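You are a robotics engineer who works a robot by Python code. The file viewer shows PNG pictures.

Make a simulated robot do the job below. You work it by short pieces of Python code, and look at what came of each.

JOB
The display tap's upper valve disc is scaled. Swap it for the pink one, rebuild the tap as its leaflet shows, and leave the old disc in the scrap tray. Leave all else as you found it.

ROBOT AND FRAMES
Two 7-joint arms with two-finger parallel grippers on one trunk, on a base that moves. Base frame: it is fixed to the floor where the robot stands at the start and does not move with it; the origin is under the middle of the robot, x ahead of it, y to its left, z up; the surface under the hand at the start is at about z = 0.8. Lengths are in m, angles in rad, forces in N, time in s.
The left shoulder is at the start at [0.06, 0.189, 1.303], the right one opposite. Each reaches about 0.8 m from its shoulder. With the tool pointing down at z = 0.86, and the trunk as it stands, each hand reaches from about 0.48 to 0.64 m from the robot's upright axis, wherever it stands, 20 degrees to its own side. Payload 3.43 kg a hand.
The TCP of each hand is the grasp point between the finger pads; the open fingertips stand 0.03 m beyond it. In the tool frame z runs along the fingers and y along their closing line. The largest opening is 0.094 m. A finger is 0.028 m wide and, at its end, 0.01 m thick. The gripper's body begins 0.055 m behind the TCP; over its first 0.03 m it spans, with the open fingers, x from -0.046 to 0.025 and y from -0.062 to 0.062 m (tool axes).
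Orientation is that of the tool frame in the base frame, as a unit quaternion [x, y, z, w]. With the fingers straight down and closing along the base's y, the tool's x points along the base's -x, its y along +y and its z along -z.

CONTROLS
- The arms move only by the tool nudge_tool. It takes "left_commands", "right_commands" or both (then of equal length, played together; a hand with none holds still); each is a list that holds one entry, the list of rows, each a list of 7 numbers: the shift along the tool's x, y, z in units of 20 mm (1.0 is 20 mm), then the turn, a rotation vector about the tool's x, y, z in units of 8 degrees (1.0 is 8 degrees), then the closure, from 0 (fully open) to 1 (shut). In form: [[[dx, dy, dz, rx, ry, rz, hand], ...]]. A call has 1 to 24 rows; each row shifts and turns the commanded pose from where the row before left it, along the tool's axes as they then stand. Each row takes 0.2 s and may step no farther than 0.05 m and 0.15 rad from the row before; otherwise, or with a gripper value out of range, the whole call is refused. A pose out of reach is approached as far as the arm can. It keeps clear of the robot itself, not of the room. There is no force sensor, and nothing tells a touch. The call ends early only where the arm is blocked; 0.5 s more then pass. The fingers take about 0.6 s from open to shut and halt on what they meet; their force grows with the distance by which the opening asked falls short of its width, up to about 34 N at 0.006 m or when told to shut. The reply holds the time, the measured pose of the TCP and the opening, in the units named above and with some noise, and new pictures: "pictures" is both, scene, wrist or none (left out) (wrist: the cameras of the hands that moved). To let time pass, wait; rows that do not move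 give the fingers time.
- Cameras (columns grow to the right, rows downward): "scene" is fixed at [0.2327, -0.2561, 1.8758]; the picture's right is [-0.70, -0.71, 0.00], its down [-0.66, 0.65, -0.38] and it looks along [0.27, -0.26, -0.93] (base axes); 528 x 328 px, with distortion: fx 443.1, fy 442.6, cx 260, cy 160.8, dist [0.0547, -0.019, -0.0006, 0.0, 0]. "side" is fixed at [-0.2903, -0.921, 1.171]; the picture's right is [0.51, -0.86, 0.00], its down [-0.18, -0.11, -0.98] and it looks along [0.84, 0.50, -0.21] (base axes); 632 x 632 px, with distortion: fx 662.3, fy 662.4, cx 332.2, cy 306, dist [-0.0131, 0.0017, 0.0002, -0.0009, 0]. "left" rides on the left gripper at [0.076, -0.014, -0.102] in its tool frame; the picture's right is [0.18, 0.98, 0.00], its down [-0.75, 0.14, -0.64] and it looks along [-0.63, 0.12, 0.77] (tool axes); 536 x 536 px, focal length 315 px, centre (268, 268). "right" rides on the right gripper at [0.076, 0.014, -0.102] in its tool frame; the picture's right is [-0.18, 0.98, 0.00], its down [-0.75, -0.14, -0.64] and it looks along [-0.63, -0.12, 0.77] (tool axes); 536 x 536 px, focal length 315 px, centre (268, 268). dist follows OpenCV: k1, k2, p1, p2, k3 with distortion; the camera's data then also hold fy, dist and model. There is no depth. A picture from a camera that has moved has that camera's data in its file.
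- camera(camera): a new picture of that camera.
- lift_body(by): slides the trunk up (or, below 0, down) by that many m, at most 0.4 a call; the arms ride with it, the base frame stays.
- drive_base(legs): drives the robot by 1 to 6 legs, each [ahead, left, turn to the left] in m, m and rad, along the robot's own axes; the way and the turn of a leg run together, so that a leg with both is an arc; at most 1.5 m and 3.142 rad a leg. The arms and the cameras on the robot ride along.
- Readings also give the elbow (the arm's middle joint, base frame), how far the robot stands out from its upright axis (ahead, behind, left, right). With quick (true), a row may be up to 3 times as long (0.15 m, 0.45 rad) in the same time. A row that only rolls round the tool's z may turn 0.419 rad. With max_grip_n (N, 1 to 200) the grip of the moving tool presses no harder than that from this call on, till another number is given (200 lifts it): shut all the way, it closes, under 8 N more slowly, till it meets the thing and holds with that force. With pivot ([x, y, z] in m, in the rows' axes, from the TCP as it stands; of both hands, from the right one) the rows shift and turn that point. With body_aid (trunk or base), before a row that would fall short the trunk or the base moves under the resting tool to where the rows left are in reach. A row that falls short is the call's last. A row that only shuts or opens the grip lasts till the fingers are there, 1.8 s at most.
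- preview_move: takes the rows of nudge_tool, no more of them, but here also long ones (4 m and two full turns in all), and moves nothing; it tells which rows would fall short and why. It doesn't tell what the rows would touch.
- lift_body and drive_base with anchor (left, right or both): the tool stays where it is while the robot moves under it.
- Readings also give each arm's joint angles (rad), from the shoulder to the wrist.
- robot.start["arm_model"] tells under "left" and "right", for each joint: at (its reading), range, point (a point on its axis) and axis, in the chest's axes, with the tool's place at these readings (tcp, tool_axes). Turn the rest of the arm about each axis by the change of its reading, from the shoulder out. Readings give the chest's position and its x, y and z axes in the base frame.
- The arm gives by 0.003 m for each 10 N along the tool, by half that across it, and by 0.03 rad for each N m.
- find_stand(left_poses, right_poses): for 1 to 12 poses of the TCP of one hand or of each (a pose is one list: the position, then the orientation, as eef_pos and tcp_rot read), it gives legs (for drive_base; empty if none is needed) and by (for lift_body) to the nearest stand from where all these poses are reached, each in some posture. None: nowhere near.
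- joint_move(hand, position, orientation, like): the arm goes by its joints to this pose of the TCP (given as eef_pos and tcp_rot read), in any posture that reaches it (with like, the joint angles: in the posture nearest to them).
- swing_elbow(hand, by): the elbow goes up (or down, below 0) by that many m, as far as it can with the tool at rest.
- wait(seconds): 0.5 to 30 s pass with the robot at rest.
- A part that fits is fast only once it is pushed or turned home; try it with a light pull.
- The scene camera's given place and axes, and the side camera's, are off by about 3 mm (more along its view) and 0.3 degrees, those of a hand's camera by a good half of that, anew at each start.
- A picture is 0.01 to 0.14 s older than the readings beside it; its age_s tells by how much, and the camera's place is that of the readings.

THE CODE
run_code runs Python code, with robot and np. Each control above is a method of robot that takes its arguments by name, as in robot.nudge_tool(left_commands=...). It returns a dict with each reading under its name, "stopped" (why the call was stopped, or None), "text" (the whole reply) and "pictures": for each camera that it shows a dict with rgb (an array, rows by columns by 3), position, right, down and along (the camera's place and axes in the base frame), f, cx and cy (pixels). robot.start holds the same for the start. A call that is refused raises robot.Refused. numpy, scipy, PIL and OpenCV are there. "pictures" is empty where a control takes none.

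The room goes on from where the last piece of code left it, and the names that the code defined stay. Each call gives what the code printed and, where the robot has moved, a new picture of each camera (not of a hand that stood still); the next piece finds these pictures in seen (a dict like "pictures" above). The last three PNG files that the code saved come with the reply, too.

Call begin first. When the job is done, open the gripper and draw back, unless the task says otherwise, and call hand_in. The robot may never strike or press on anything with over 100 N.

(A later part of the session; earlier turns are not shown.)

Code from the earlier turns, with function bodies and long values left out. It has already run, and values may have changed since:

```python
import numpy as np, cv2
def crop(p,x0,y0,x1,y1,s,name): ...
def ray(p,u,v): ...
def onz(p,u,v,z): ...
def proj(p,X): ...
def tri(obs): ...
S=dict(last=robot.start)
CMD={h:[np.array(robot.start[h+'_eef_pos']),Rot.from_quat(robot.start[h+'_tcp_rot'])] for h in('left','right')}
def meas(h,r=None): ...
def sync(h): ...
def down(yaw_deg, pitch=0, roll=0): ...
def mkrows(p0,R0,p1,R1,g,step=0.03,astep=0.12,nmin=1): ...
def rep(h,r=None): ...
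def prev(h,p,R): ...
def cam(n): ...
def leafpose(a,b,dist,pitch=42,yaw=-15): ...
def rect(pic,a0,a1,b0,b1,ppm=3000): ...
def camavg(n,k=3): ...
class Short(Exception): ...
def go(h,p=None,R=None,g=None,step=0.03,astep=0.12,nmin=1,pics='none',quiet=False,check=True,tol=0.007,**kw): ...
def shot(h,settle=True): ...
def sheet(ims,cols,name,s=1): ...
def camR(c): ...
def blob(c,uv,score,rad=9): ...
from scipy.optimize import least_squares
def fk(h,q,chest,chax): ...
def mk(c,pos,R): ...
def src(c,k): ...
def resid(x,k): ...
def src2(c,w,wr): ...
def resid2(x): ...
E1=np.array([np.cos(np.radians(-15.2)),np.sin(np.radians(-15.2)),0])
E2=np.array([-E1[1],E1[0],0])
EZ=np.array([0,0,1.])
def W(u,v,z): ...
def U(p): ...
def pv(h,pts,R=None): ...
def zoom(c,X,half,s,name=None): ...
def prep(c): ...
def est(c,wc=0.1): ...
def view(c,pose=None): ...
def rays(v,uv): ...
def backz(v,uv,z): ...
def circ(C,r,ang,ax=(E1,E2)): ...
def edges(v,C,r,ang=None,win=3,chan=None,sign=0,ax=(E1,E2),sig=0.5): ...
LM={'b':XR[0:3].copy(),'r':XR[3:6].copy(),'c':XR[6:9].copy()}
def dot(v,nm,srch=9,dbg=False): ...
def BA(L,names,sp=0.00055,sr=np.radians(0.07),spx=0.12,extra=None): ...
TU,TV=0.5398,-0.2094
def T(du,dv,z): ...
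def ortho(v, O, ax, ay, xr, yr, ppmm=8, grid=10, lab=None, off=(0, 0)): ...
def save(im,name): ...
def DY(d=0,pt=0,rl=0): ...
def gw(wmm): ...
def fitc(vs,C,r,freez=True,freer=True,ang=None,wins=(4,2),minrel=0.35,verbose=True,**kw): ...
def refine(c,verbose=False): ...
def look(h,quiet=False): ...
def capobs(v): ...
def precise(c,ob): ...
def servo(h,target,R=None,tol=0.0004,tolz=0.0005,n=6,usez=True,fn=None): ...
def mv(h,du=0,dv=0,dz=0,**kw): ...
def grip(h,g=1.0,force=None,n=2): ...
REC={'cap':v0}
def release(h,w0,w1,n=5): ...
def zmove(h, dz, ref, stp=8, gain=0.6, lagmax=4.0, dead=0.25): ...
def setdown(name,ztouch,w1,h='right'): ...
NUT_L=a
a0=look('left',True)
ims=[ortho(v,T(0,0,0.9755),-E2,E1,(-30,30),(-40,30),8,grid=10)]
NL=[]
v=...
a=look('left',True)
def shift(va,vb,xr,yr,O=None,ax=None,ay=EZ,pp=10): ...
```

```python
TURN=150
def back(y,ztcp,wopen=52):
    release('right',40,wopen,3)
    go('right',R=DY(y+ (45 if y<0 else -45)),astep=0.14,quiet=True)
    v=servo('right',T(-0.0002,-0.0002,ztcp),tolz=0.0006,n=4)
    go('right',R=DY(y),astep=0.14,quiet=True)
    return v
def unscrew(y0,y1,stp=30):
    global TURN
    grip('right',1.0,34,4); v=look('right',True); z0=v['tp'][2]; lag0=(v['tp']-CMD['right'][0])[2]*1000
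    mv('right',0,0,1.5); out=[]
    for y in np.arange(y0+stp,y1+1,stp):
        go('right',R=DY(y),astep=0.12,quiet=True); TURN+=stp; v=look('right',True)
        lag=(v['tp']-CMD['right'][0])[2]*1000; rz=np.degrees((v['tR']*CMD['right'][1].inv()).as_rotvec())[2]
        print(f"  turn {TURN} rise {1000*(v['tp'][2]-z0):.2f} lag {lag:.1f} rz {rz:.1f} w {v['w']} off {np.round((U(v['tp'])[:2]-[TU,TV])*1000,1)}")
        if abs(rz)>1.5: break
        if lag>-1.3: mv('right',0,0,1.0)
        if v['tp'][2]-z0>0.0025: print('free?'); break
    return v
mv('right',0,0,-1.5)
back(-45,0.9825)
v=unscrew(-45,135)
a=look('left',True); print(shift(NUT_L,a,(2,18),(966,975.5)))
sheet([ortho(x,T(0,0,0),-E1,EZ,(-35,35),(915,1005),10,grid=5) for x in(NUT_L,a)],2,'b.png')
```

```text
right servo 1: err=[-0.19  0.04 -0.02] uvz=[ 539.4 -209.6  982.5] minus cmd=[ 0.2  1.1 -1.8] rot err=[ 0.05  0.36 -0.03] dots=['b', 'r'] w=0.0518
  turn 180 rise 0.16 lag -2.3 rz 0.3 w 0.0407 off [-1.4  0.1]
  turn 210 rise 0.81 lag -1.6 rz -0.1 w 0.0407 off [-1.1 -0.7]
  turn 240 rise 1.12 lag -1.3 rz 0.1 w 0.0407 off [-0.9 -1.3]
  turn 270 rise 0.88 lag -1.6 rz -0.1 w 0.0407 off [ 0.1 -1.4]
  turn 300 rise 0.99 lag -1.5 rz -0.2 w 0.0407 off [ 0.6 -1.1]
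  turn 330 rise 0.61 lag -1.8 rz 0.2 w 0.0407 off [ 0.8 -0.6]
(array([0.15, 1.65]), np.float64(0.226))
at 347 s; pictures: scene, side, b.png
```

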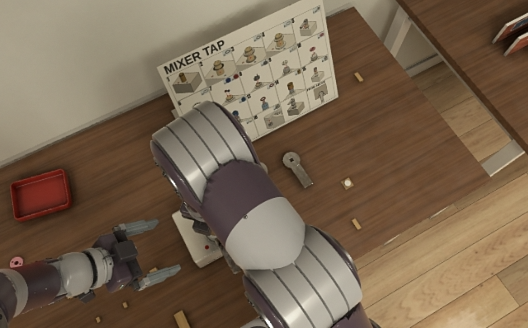

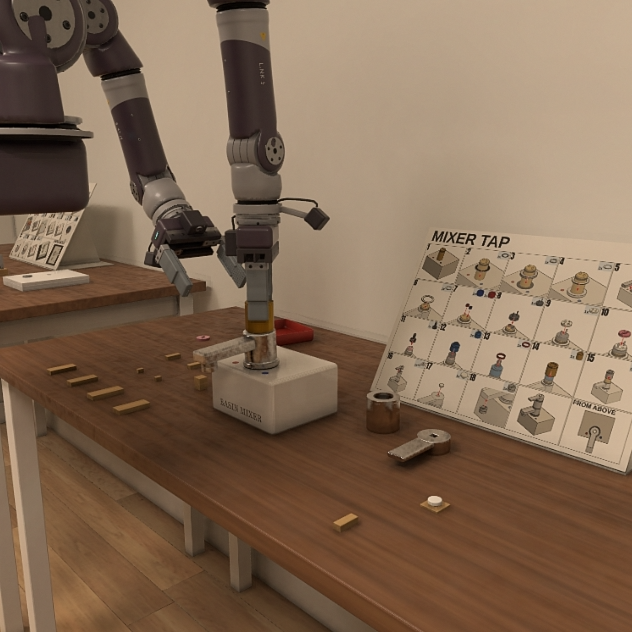

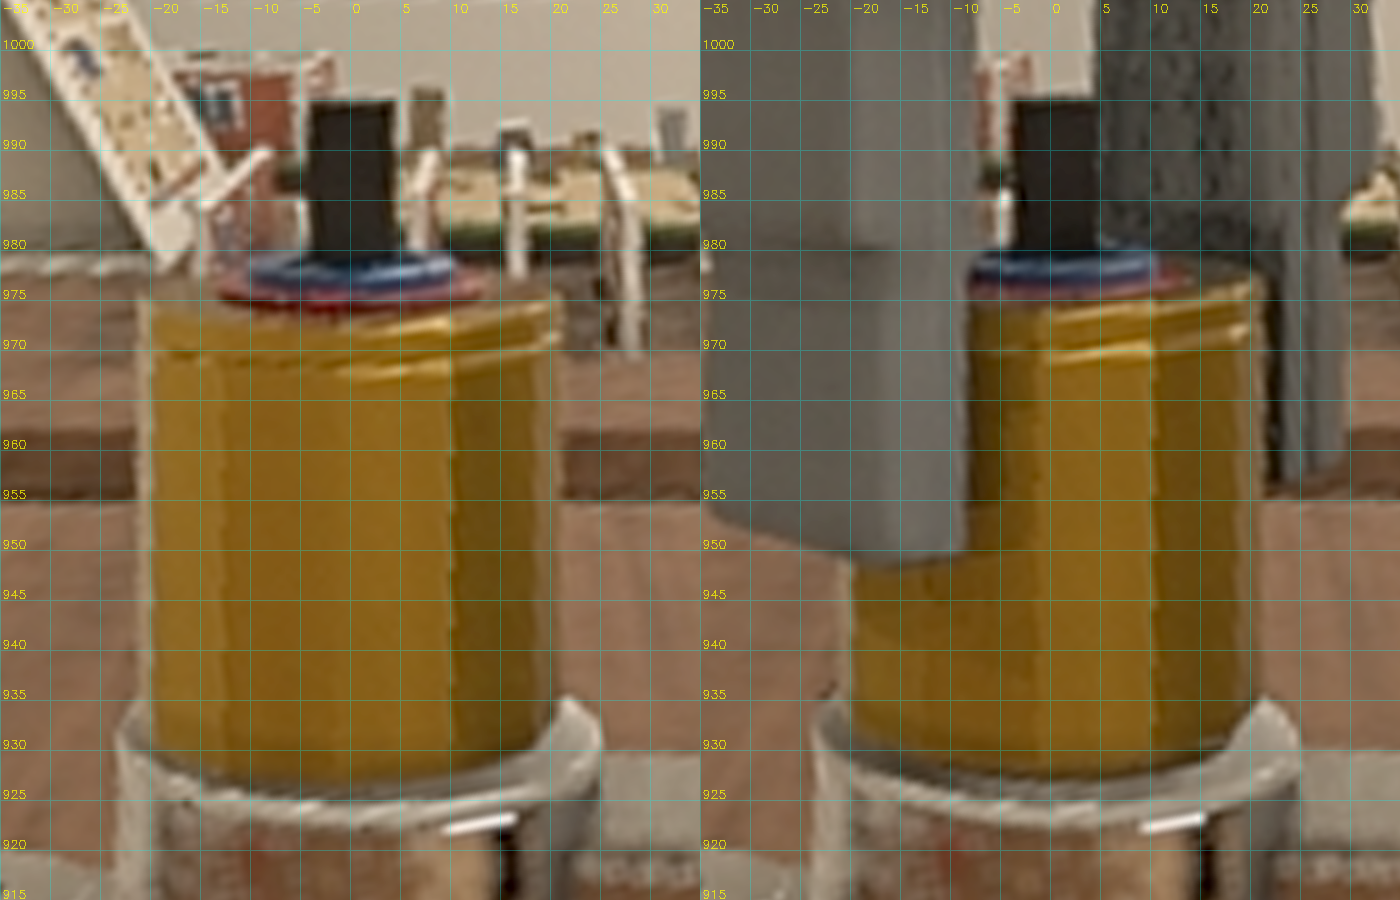

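```python
def back(y,ztcp,wopen=52):
    release('right',40,wopen,3)
    go('right',R=DY(y),astep=0.14,quiet=True)
    return servo('right',T(-0.0001,-0.0001,ztcp),tolz=0.0007,n=5)
mv('right',0,0,-1.3)
back(-45,0.9835)
v=unscrew(-45,135)
a=look('left',True)
sheet([ortho(x,T(0,0,0),-E1,EZ,(-35,35),(915,1005),10,grid=5) for x in(NUT_L,a)],2,'b.png')
```

```text
right servo 2: err=[-0.03 -0.3   0.19] uvz=[ 539.7 -209.8  983.7] minus cmd=[-0.9  1.3 -1.9] rot err=[-0.1   0.18 -0.03] dots=['r'] w=0.0521
  turn 360 rise 0.18 lag -3.1 rz 0.1 w 0.0409 off [ 0.3 -0.4]
  turn 390 rise 0.90 lag -2.4 rz 0.3 w 0.0409 off [ 0.3 -0.2]
  turn 420 rise 1.08 lag -2.2 rz 0.1 w 0.0409 off [ 0.5 -0.1]
  turn 450 rise 1.01 lag -2.3 rz -0.1 w 0.0409 off [0.6 0.2]
  turn 480 rise 0.91 lag -2.4 rz -0.1 w 0.0409 off [0.5 0.5]
  turn 510 rise 1.17 lag -2.1 rz 0.0 w 0.0409 off [0.  0.6]
at 370 s; pictures: scene, side, b.png
```

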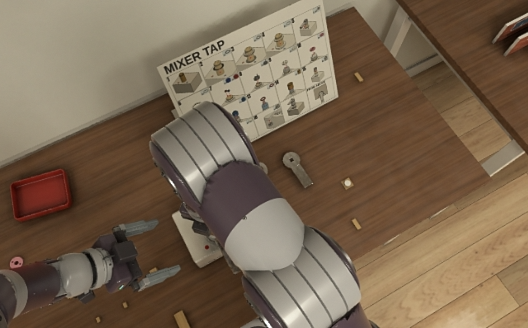

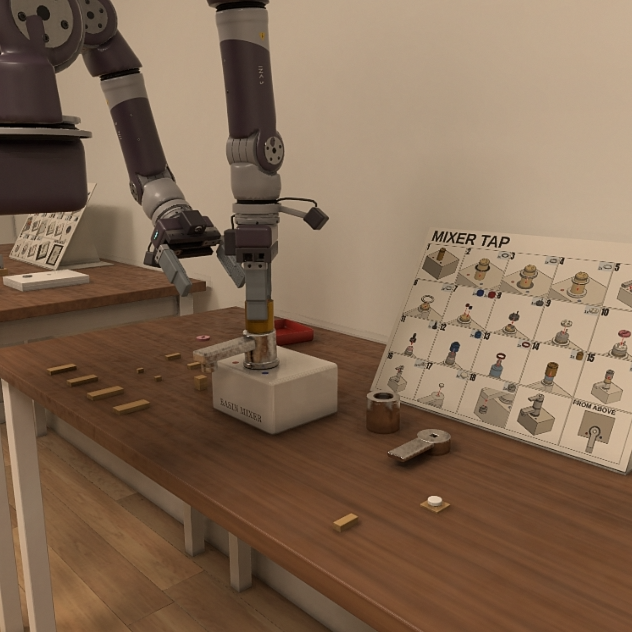

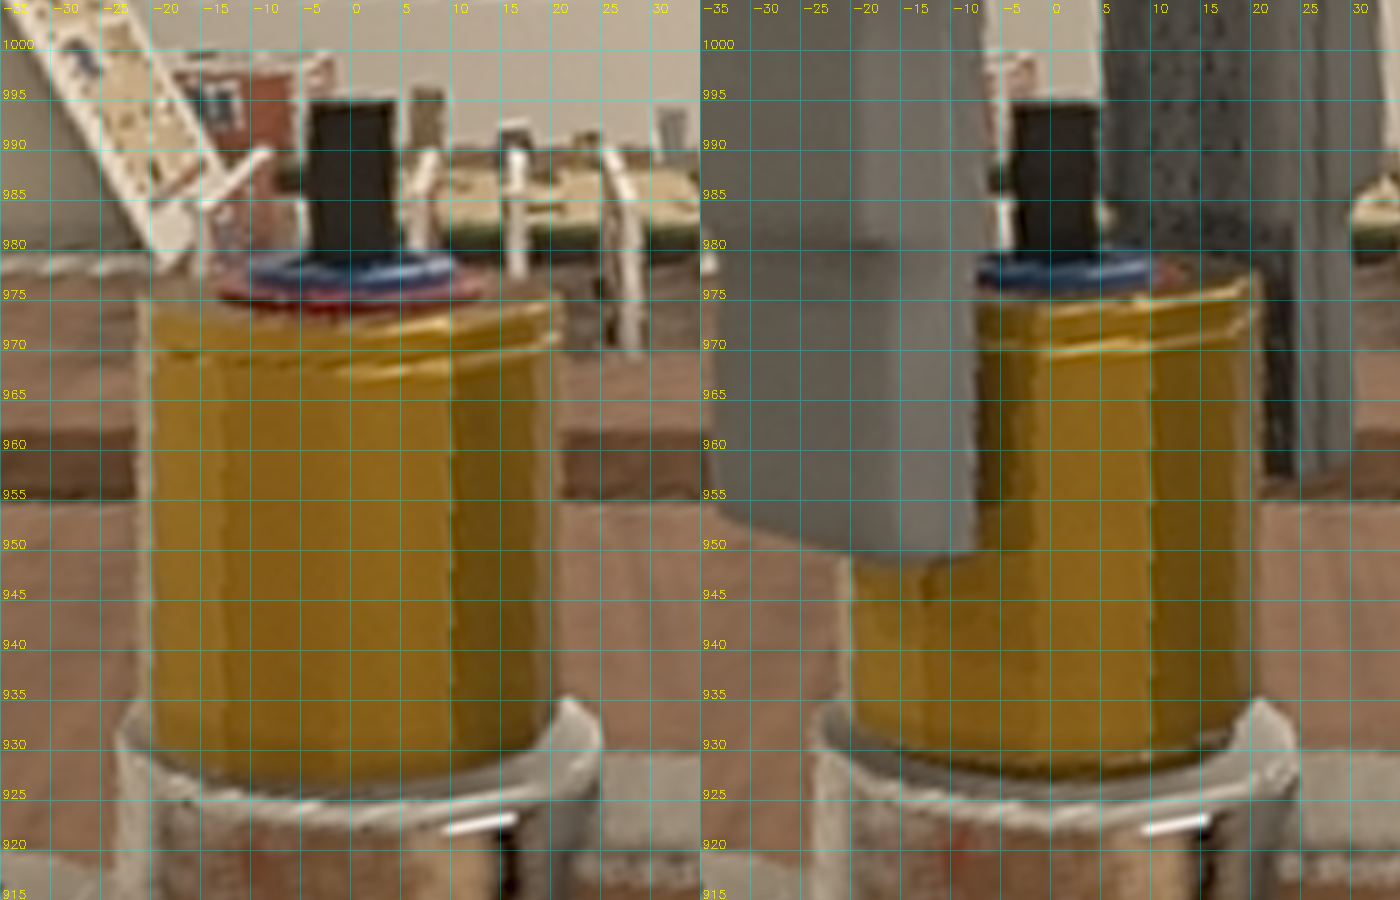

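```python
def pulltest(h='right',d=2.0):
    z0=look(h,True)['tp'][2]; mv(h,0,0,d,step=0.002); v=look(h,True); r=(v['tp'][2]-z0)*1000
    print(f"  pull {d}: rise {r:.2f} lag {(v['tp']-CMD[h][0])[2]*1000:.1f}"); return r
r_=pulltest()
if r_<1.0:
    mv('right',0,0,-3.0)
    back(-45,0.9843)
    v=unscrew(-45,135)
    r_=pulltest()
a=look('left',True)
sheet([ortho(x,T(0,0,0),-E1,EZ,(-35,35),(915,1005),10,grid=5) for x in(NUT_L,a)],2,'b.png')
```

```text
pull 2.0: rise 0.67 lag -3.4
right servo 4: err=[-0.4   0.08  0.18] uvz=[ 539.3 -209.4  984.5] minus cmd=[-0.1  1.2 -1.5] rot err=[-0.01  0.39 -0.17] dots=[] w=0.052
  turn 540 rise 0.60 lag -2.3 rz -0.4 w 0.0408 off [-0.8 -0.3]
  turn 570 rise 1.17 lag -1.8 rz 0.0 w 0.0408 off [-0.5 -0.5]
  turn 600 rise 0.91 lag -2.0 rz -0.2 w 0.0408 off [-0.2 -0.7]
  turn 630 rise 0.90 lag -2.1 rz -0.2 w 0.0408 off [ 0.3 -0.8]
  turn 660 rise 1.42 lag -1.5 rz -0.2 w 0.0408 off [ 0.5 -0.5]
  turn 690 rise 2.18 lag -0.8 rz -0.4 w 0.0408 off [ 0.9 -0.3]
  pull 2.0: rise 0.26 lag -3.6
at 398 s; pictures: scene, side, b.png
```

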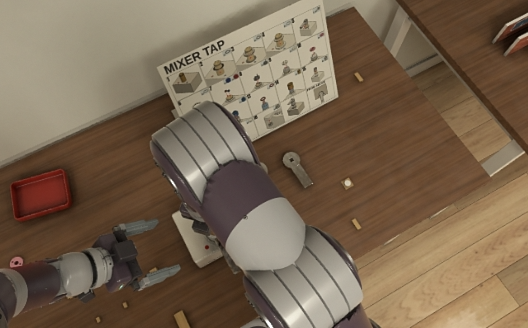

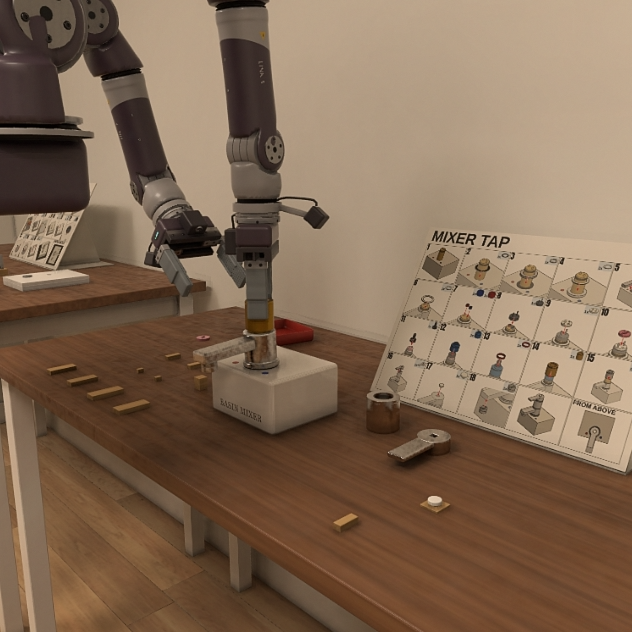

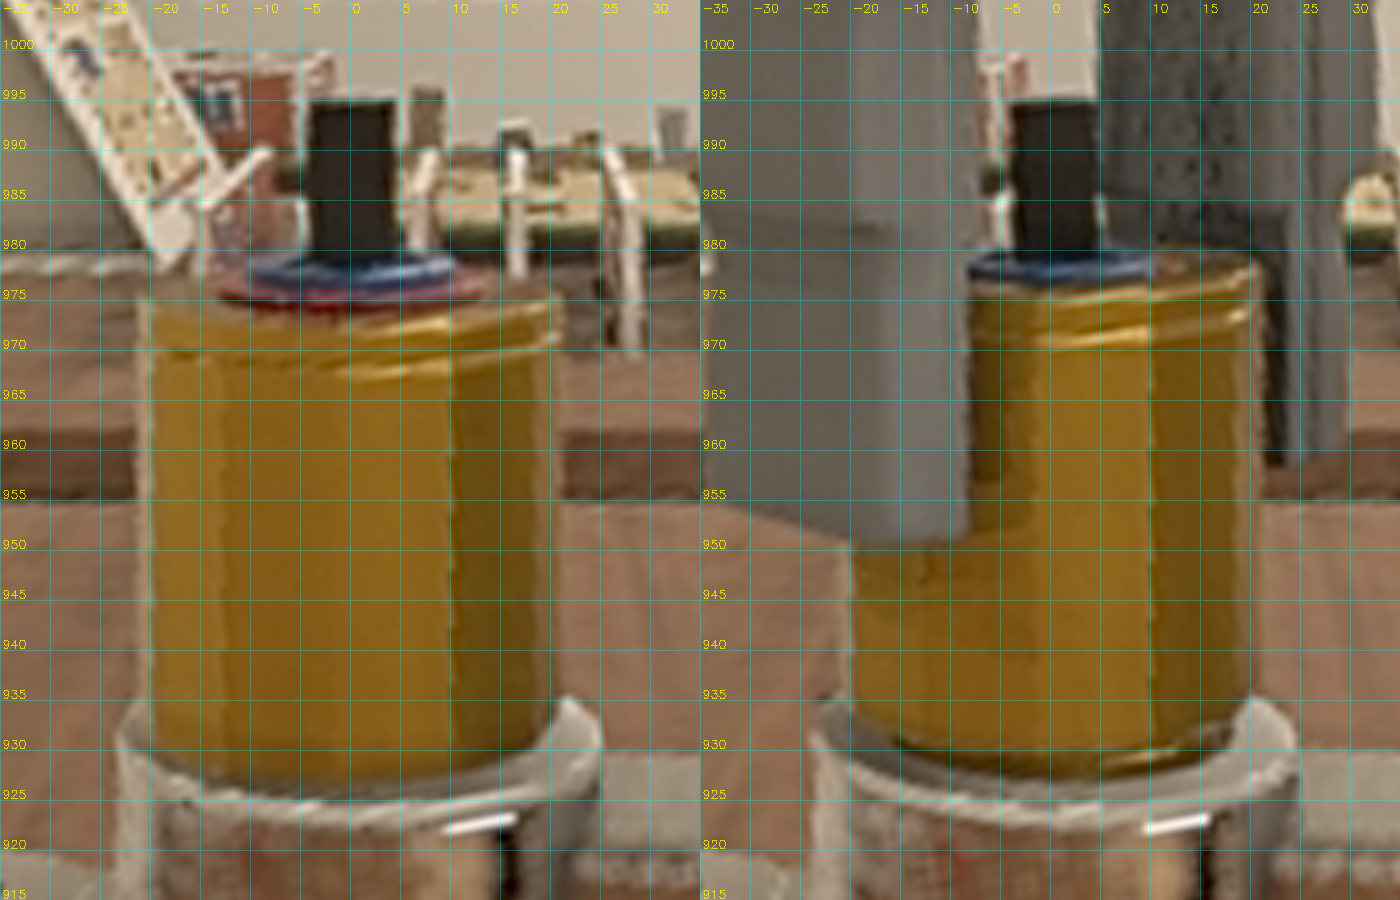

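```python
mv('right',0,0,-3.0)
back(-45,0.985)
v=unscrew(-45,135)
r_=pulltest()
a=look('left',True)
sheet([ortho(x,T(0,0,0),-E1,EZ,(-35,35),(915,1005),10,grid=5) for x in(NUT_L,a)],2,'b.png')
```

```text
right servo 4: err=[ 1.33 -0.33  0.84] uvz=[ 541.  -209.8  985.8] minus cmd=[ 0.5  1.1 -0.5] rot err=[ 0.18  0.19 -0.27] dots=[] w=0.0518
  turn 720 rise 0.73 lag -2.3 rz -0.2 w 0.0405 off [ 0.7 -0.7]
  turn 750 rise 0.73 lag -2.3 rz -0.3 w 0.0405 off [ 1.  -0.2]
  turn 780 rise 0.79 lag -2.3 rz -0.4 w 0.0405 off [0.9 0.3]
  turn 810 rise 0.96 lag -2.1 rz -0.1 w 0.0405 off [0.5 0.7]
  turn 840 rise 1.67 lag -1.4 rz -0.2 w 0.0405 off [0.2 0.9]
  turn 870 rise 1.60 lag -1.4 rz -0.4 w 0.0405 off [-0.4  0.9]
  pull 2.0: rise 0.23 lag -3.4
at 425 s; pictures: scene, side, b.png
```

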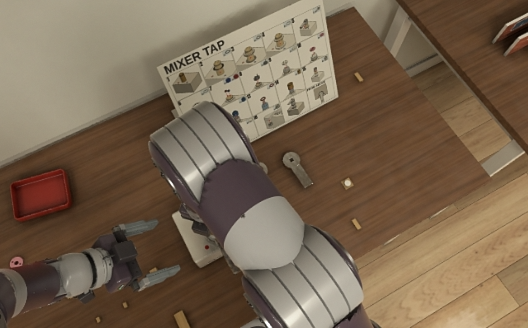

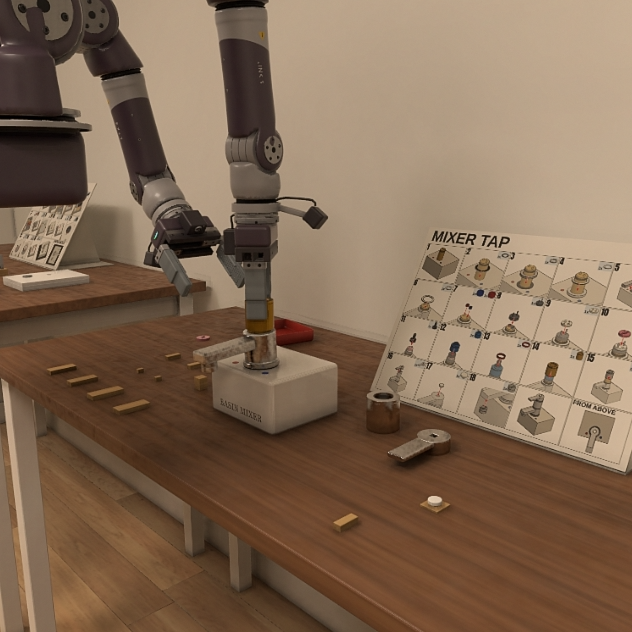

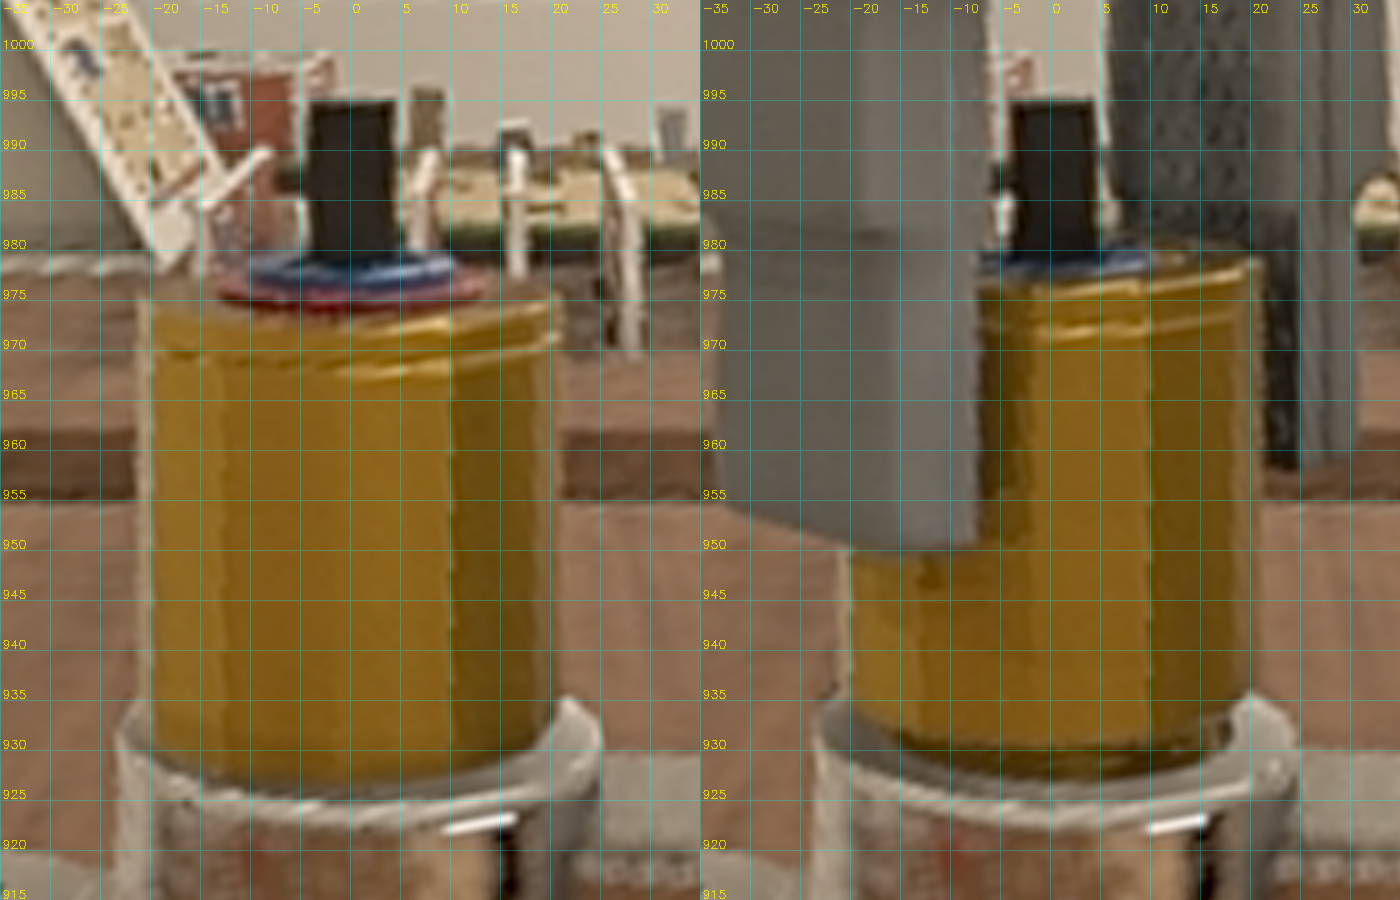

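```python
mv('right',0,0,-3.0)
v=back(-45,0.986)
for nm in'br': print(nm,proj(v,LM[nm]),dot(v,nm,dbg=True))
zoom(v,LM['r'],30,10,'a.png')
v=unscrew(-45,135)
r_=pulltest()
a=look('left',True)
sheet([ortho(x,T(0,0,0),-E1,EZ,(-35,35),(915,1005),10,grid=5) for x in(NUT_L,a)],2,'b.png')
```

```text
right servo 4: err=[-0.55 -0.32 -0.3 ] uvz=[ 539.2 -209.8  985.7] minus cmd=[-1.7  0.5 -1.9] rot err=[ 0.28  0.12 -0.04] dots=[] w=0.0521
    b 11 0.15 4.58
b [217.4555 184.2288] None
r [276.5272  88.7597] None
  turn 900 rise 0.30 lag -2.9 rz -0.4 w 0.0409 off [-0.  -0.3]
  turn 930 rise 0.40 lag -2.8 rz -0.1 w 0.0409 off [ 0.2 -0.2]
  turn 960 rise 0.51 lag -2.7 rz -0.1 w 0.0409 off [ 0.3 -0.2]
  turn 990 rise 1.06 lag -2.1 rz -0.0 w 0.0409 off [0.4 0. ]
  turn 1020 rise 0.59 lag -2.6 rz -0.3 w 0.0409 off [0.4 0.4]
  turn 1050 rise 0.88 lag -2.3 rz -0.2 w 0.0409 off [0.1 0.4]
  pull 2.0: rise 0.17 lag -4.2
at 452 s; pictures: scene, side, a.png, b.png
```

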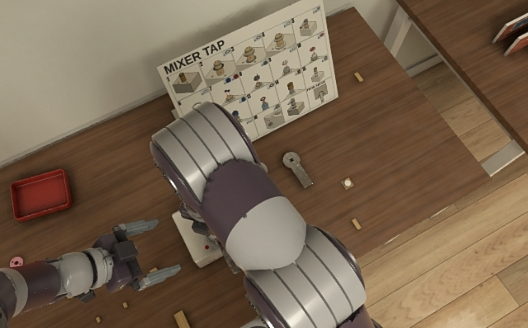

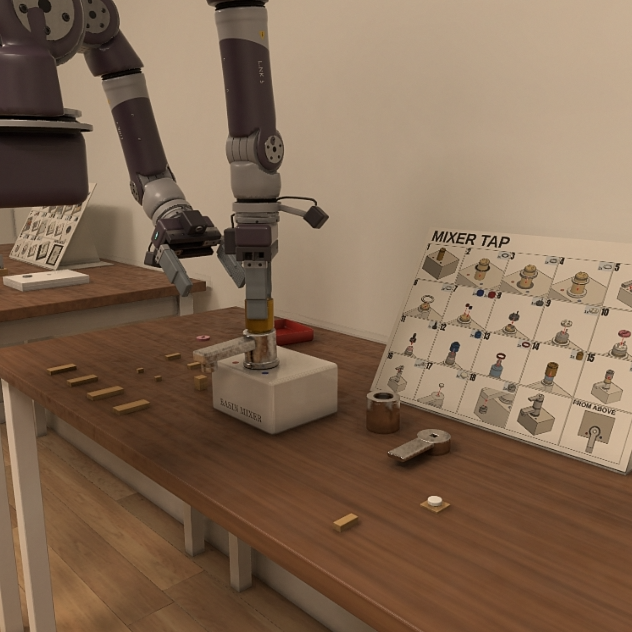

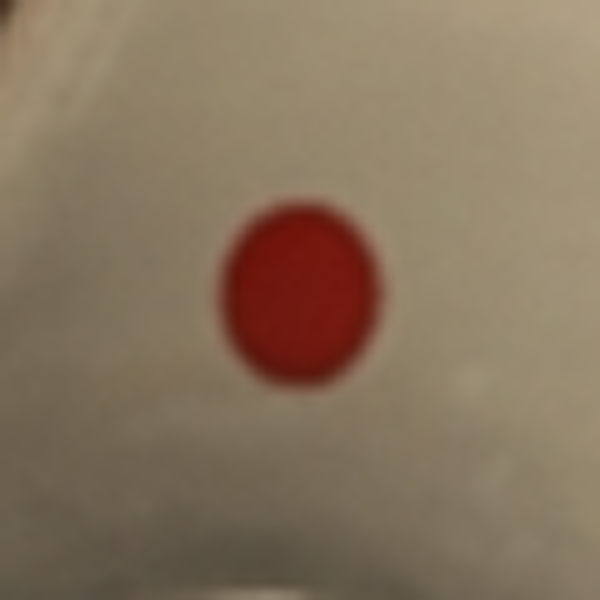

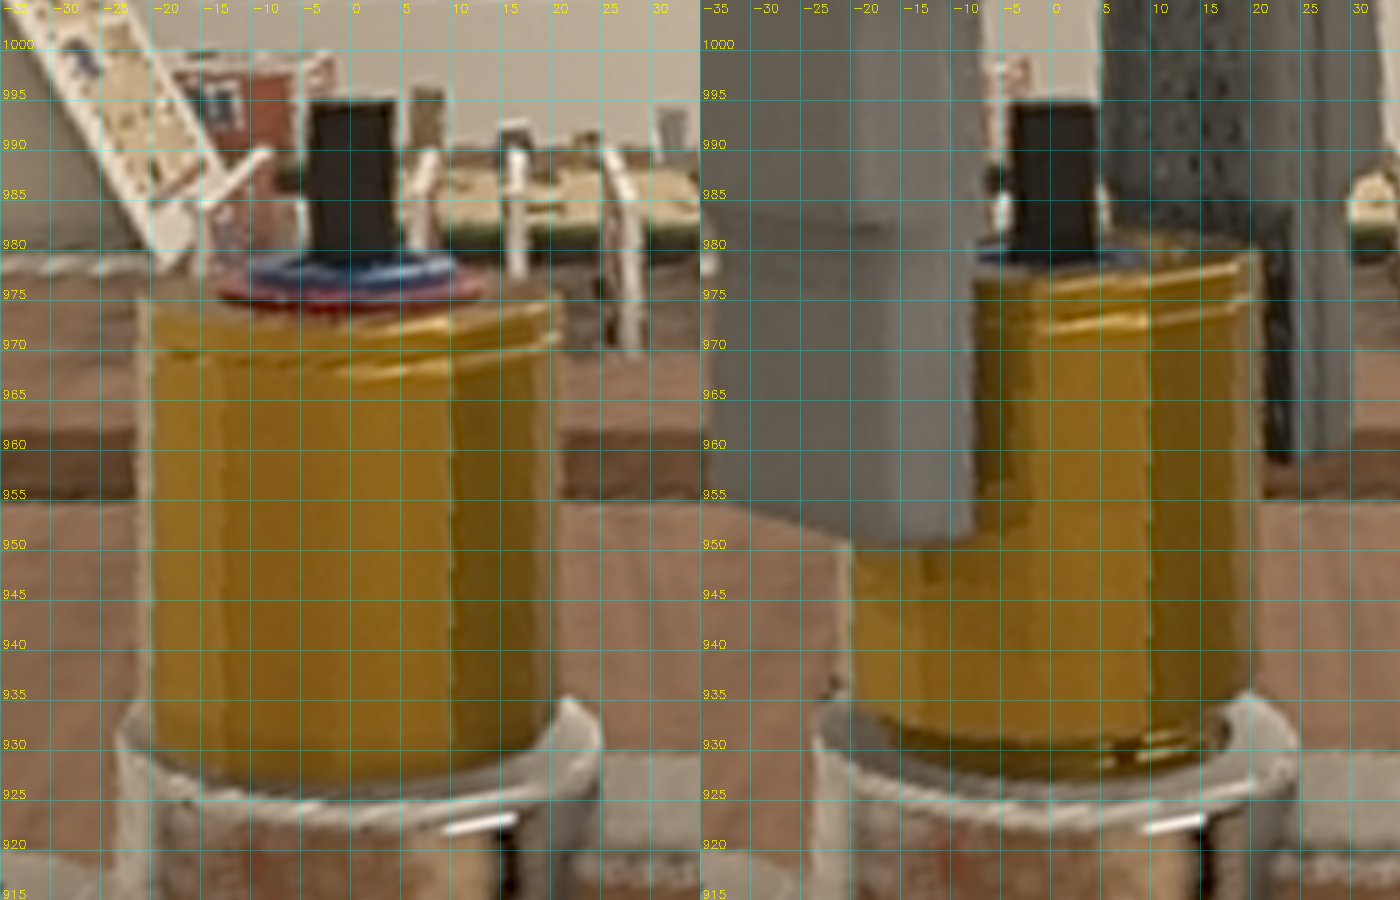

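```python
def dot(v,nm,srch=7,dbg=False):
    u0=proj(v,LM[nm]); u,w=np.round(u0).astype(int); R_=srch+10
    if not(R_<u<536-R_ and 8<w<536-R_): return None
    y0=max(0,w-R_); im=v['rgb'][y0:w+R_+1,u-R_:u+R_+1].astype(float)+4
    if nm=='b': m=(im[...,2]/im[...,0]>1.15)
    else: m=(im[...,0]/im[...,1]>2.4)&(im[...,0]/im[...,2]>2.4)
    n,lab,st,ce=cv2.connectedComponentsWithStats(m.astype(np.uint8))
    if n<2: return None
    k=1+np.argmax(st[1:,4]); uv=ce[k]+[u-R_,y0]
    if st[k,4]<20: return None
    C=backz(v,uv,LM[nm][2])[0]
    pts,g=edges(v,C,0.0046,np.linspace(0,2*np.pi,24,endpoint=False),win=2.5,chan=[0,1,0],sign=1)
    if len(pts)<12: return None
    keep=g>0.55*np.percentile(g,80); pts=pts[keep]
    X=backz(v,pts,LM[nm][2])[:,:2]
    s=least_squares(lambda x:(np.linalg.norm(X-x[:2],axis=1)-x[2])*1000,[C[0],C[1],0.0045],loss='soft_l1',f_scale=0.1)
    if dbg: print('   ',nm,len(pts),round(np.std(s.fun),2),round(s.x[2]*1000,2))
    if len(pts)<18 or np.std(s.fun)>0.2 or not 0.0042<s.x[2]<0.0054: return None
    return proj(v,[s.x[0],s.x[1],LM[nm][2]])
zt=0.9868
for k in range(2):
    mv('right',0,0,-3.3)
    v=back(-45,zt); zt+=0.00075
    v=unscrew(-45,135)
    r_=pulltest()
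    if r_>1.0: break
a=look('left',True)
sheet([ortho(x,T(0,0,0),-E1,EZ,(-35,35),(915,1005),10,grid=5) for x in(NUT_L,a)],2,'b.png')
```

```text
right servo 0: err=[ 0.15  0.37 -0.26] uvz=[ 539.9 -209.1  986.5] minus cmd=[-1.   1.2 -1.3] rot err=[-0.06  0.27 -0.39] dots=['r'] w=0.0518
  turn 1080 rise -0.12 lag -2.4 rz -0.3 w 0.041 off [ 0.3 -0.4]
  turn 1110 rise 0.04 lag -2.3 rz -0.6 w 0.041 off [ 0.5 -0.3]
  turn 1140 rise 0.28 lag -2.0 rz -0.3 w 0.041 off [ 0.5 -0.1]
  turn 1170 rise 0.08 lag -2.2 rz -0.3 w 0.041 off [0.4 0.2]
  turn 1200 rise 0.23 lag -2.1 rz -0.5 w 0.041 off [0.2 0.5]
  turn 1230 rise 0.94 lag -1.3 rz -0.4 w 0.041 off [0.2 0.5]
  pull 2.0: rise -0.03 lag -3.4
right servo 4: err=[ 0.07 -0.2   0.26] uvz=[ 539.8 -209.7  987.8] minus cmd=[-0.2  1.  -0.8] rot err=[-0.13  0.23 -0.52] dots=['r'] w=0.0518
  turn 1260 rise 0.12 lag -2.0 rz -0.7 w 0.0408 off [ 0.2 -0.4]
  turn 1290 rise 0.10 lag -2.0 rz -0.3 w 0.0408 off [ 0.4 -0.3]
  turn 1320 rise 0.47 lag -1.6 rz -0.6 w 0.0408 off [ 0.5 -0.1]
  turn 1350 rise 0.50 lag -1.6 rz -0.4 w 0.0408 off [0.4 0.1]
  turn 1380 rise 0.29 lag -1.8 rz -0.6 w 0.0408 off [0.2 0.5]
  turn 1410 rise 0.07 lag -2.0 rz -0.7 w 0.0408 off [-0.2  0.6]
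  pull 2.0: rise 0.51 lag -3.5
at 499 s; pictures: scene, side, b.png
```

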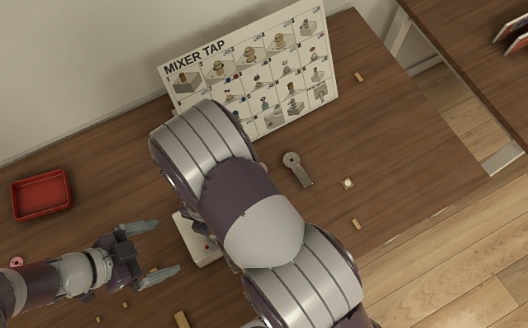

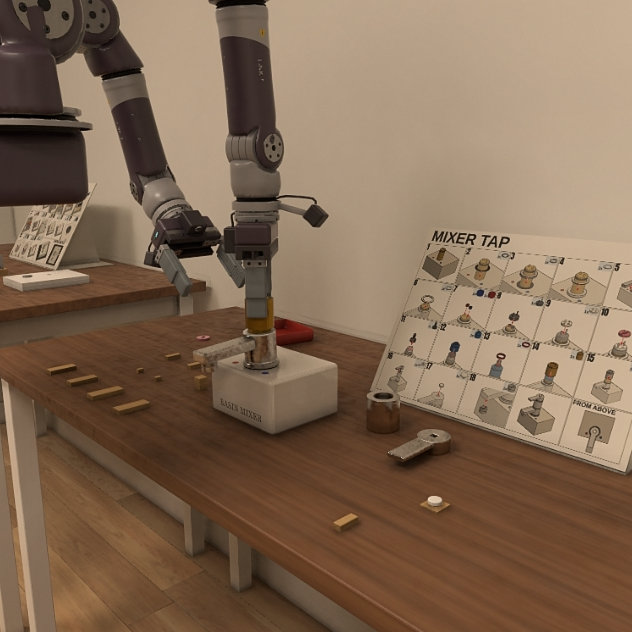

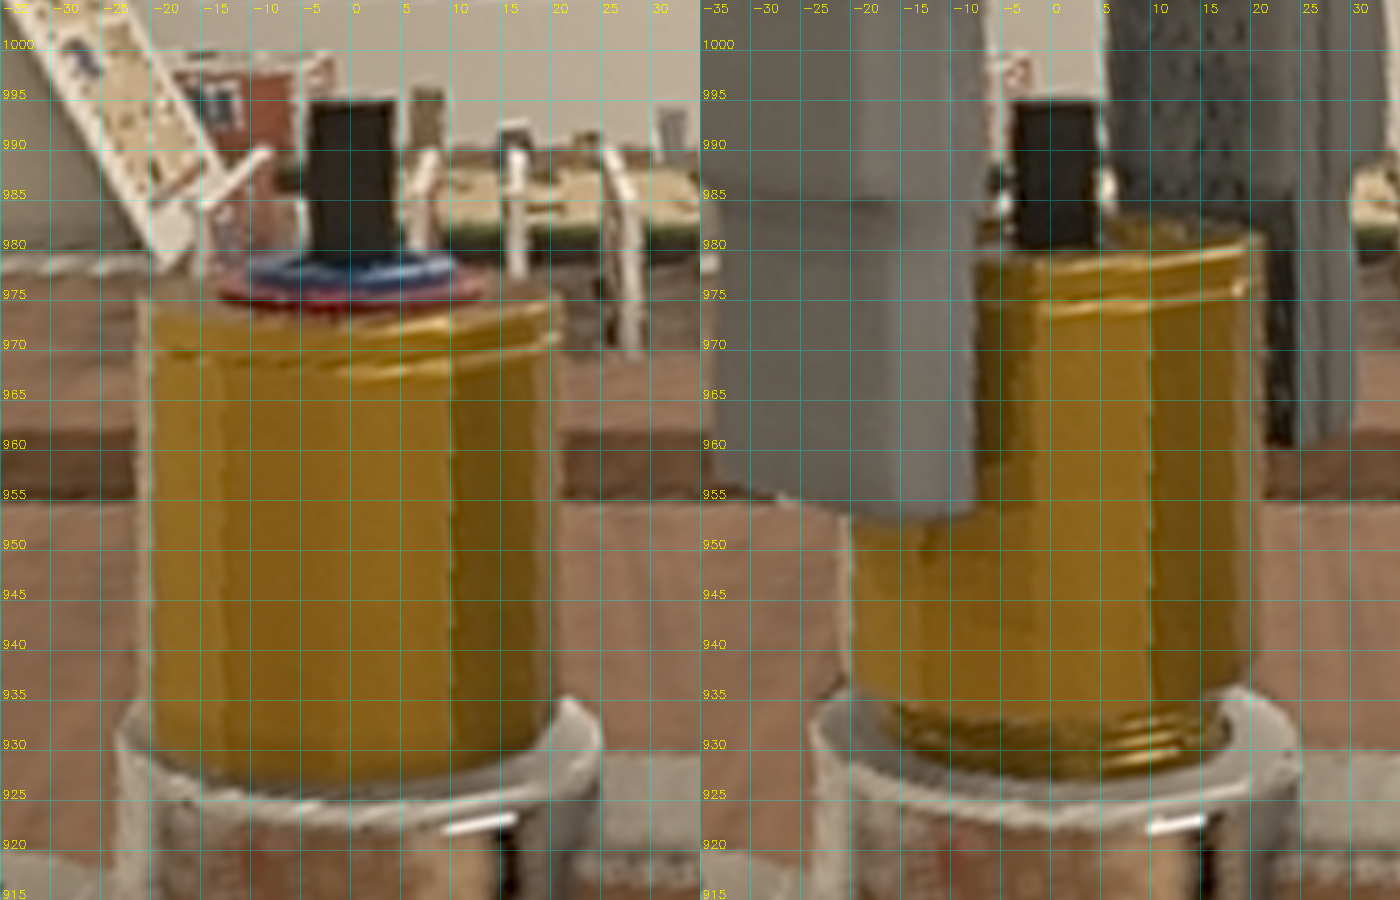

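```python
for k in range(2):
    mv('right',0,0,-3.0)
    v=back(-45,zt); zt+=0.00075
    v=unscrew(-45,135)
    r_=pulltest()
    if r_>1.0: break
a=look('left',True)
sheet([ortho(x,T(0,0,0),-E1,EZ,(-35,35),(915,1005),10,grid=5) for x in(NUT_L,a)],2,'b.png')
```

```text
right servo 1: err=[ 0.15  0.02 -0.47] uvz=[ 539.9 -209.5  987.8] minus cmd=[-1.5  0.5 -1.2] rot err=[ 0.08  0.17 -0.46] dots=['r'] w=0.0517
  turn 1440 rise 0.42 lag -2.3 rz -0.5 w 0.0405 off [-0.2 -0.3]
  turn 1470 rise 0.44 lag -2.2 rz -0.5 w 0.0405 off [ 0.4 -0.1]
  turn 1500 rise 0.88 lag -1.8 rz -0.5 w 0.0405 off [ 0.9 -0. ]
  turn 1530 rise 0.36 lag -2.3 rz -0.7 w 0.0405 off [1.  0.2]
  turn 1560 rise 0.72 lag -2.0 rz -0.9 w 0.0405 off [0.8 0.4]
  turn 1590 rise 0.64 lag -2.0 rz -0.7 w 0.0405 off [0.8 0.8]
  pull 2.0: rise 1.29 lag -2.8
at 523 s; pictures: scene, side, b.png
```

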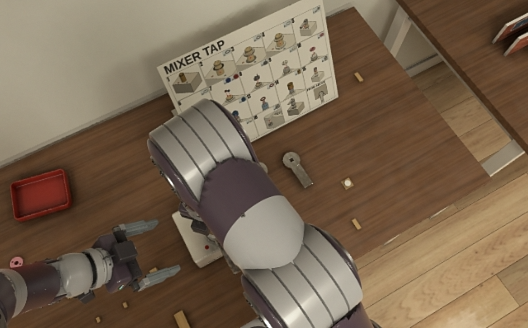

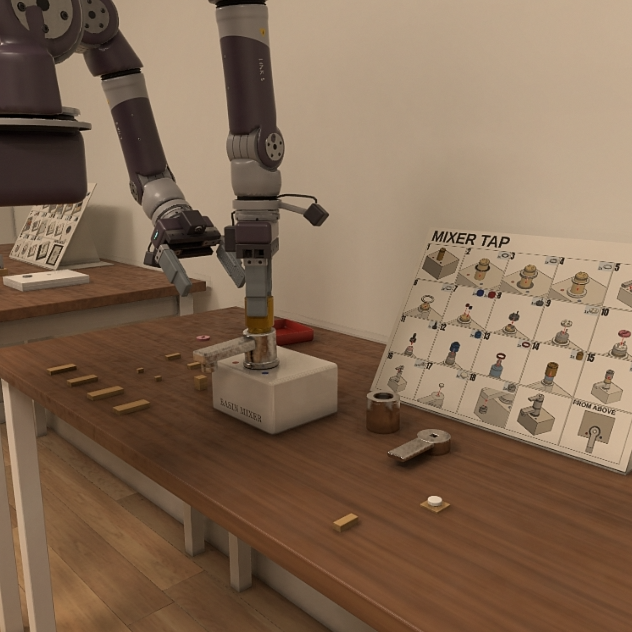

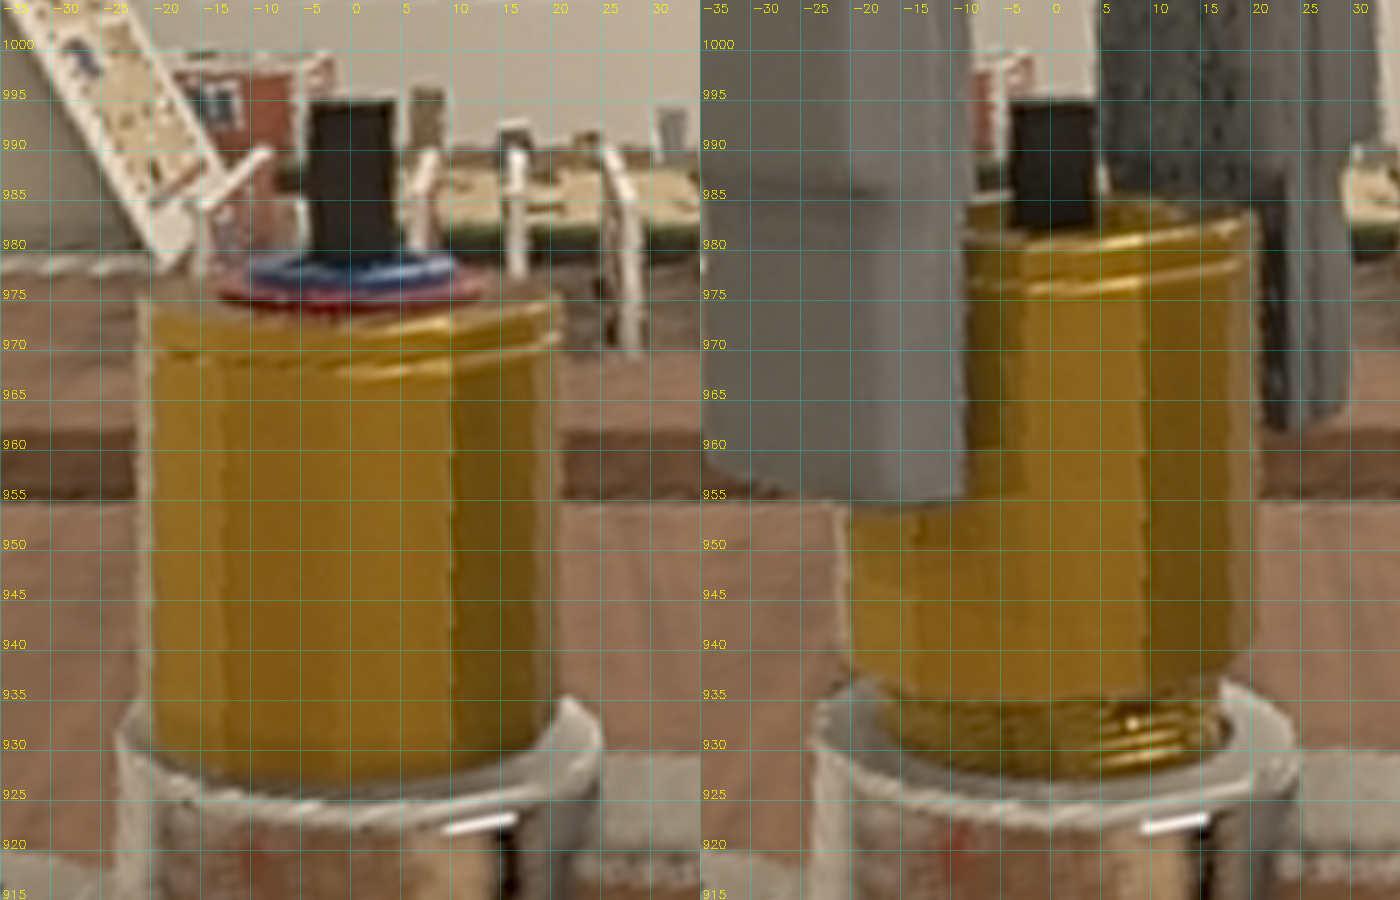

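```python
r_=pulltest()
if r_>1.0:
    v=zmove('right',8,T(0.0002,0.0003,0),stp=4)
a=look('left',True)
sheet([ortho(x,T(0,0,0),-E1,EZ,(-35,35),(915,1005),10,grid=5) for x in(NUT_L,a)],2,'b.png')
```

```text
pull 2.0: rise 2.43 lag -2.3
  z=996.8 off=[-0.45  0.73] minus cmd=[-2.1  2.  -1.7] rot=[-0.25  0.23 -0.72] ['b'] w=0.0405
  z=1000.8 off=[ 0.34 -0.29] minus cmd=[-1.6  1.4 -1.7] rot=[-0.27  0.25 -0.74] ['b'] w=0.0405
at 529 s; pictures: scene, right, side, b.png
```

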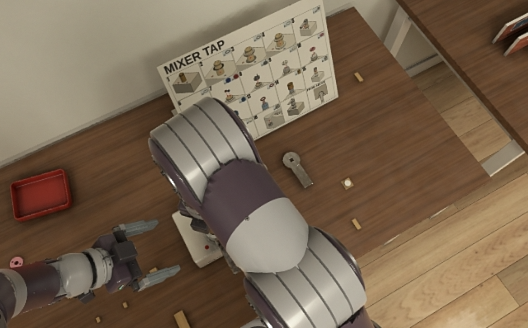

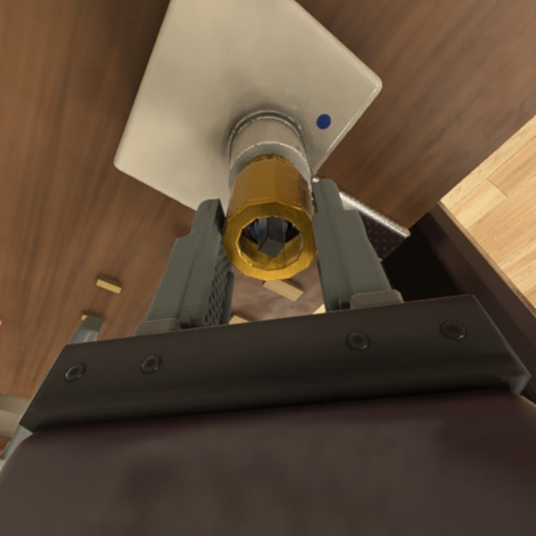

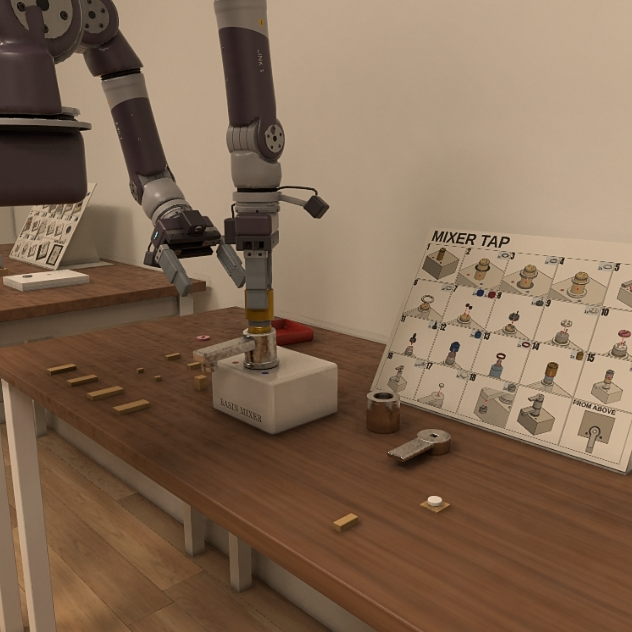

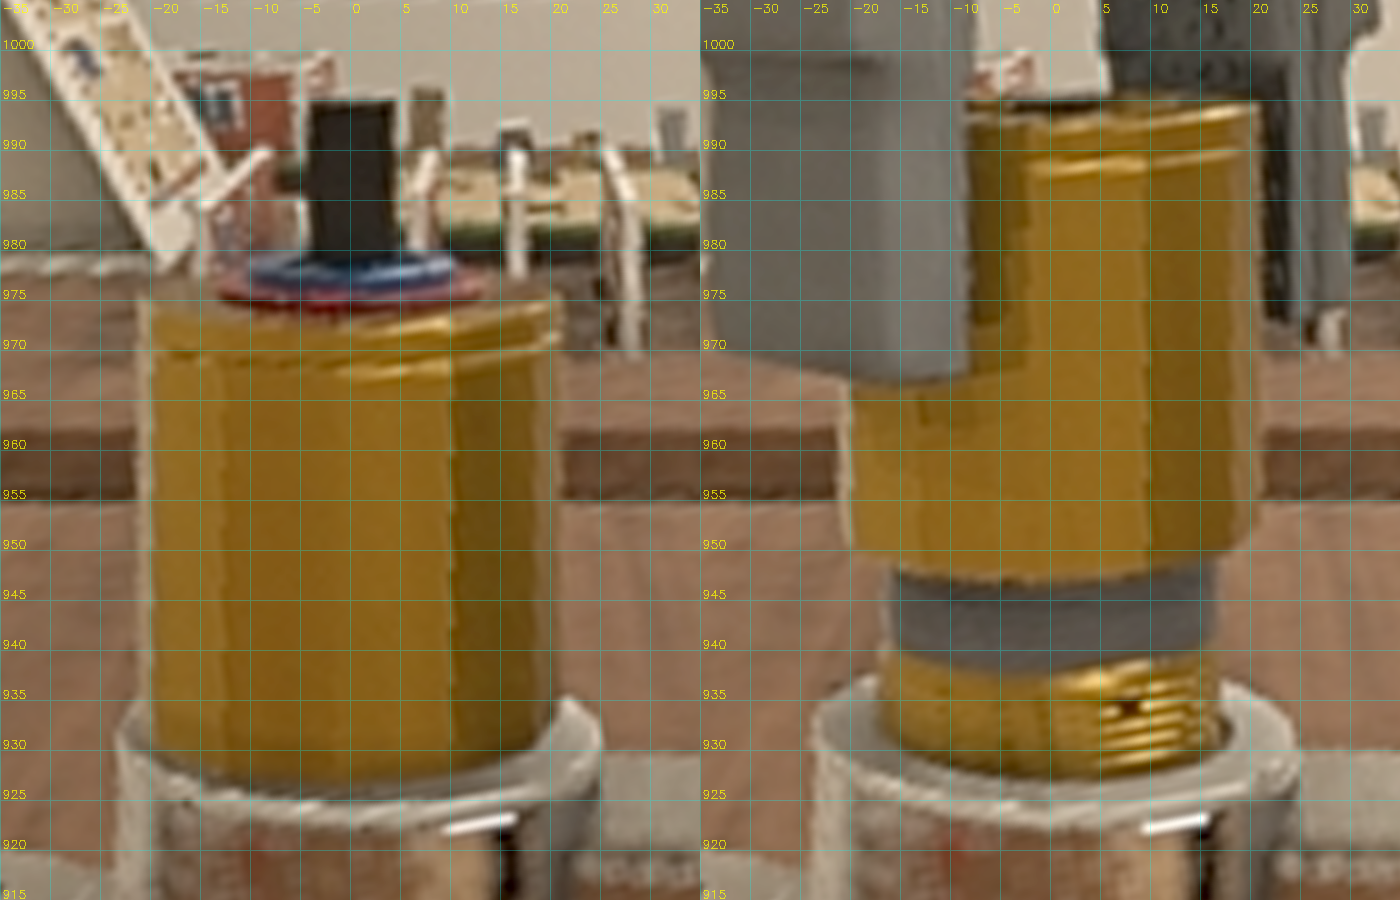

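```python
v=zmove('right',54,T(0.0002,0.0003,0),stp=7)
a=look('left',True); CART_L=a; REC['nut_up']=(v,a)
save(ortho(a,T(0,0,0),-E1,EZ,(-35,35),(915,1020),10,grid=5),'b.png')
```

```text
z=1008.3 off=[-0.27 -1.05] minus cmd=[-2.   0.4 -1. ] rot=[-0.26  0.22 -0.76] ['b'] w=0.0405
  z=1013.3 off=[-0.14 -0.32] minus cmd=[-2.   0.5 -2.7] rot=[-0.28  0.23 -0.72] ['b'] w=0.0405
  z=1020.7 off=[-0.75  0.96] minus cmd=[-2.6  1.6 -2.1] rot=[-0.27  0.24 -0.7 ] ['b'] w=0.0405
  z=1028.7 off=[0.82 0.12] minus cmd=[-1.5  1.4 -0.8] rot=[-0.28  0.25 -0.73] ['b'] w=0.0405
  z=1034.6 off=[ 0.66 -0.15] minus cmd=[-1.2  1.1 -1.6] rot=[-0.25  0.23 -0.74] ['b'] w=0.0405
  z=1042.1 off=[-0.4  1.3] minus cmd=[-1.8  2.5 -0.9] rot=[-0.27  0.22 -0.72] ['b'] w=0.0405
  z=1048.1 off=[0.72 0.22] minus cmd=[-1.   2.2 -1.6] rot=[-0.21  0.19 -0.79] ['b'] w=0.0405
  z=1054.7 off=[0.02 0.6 ] minus cmd=[-1.2  2.6 -1.8] rot=[-0.23  0.19 -0.73] ['b'] w=0.0405
at 539 s; pictures: scene, right, side, b.png
```

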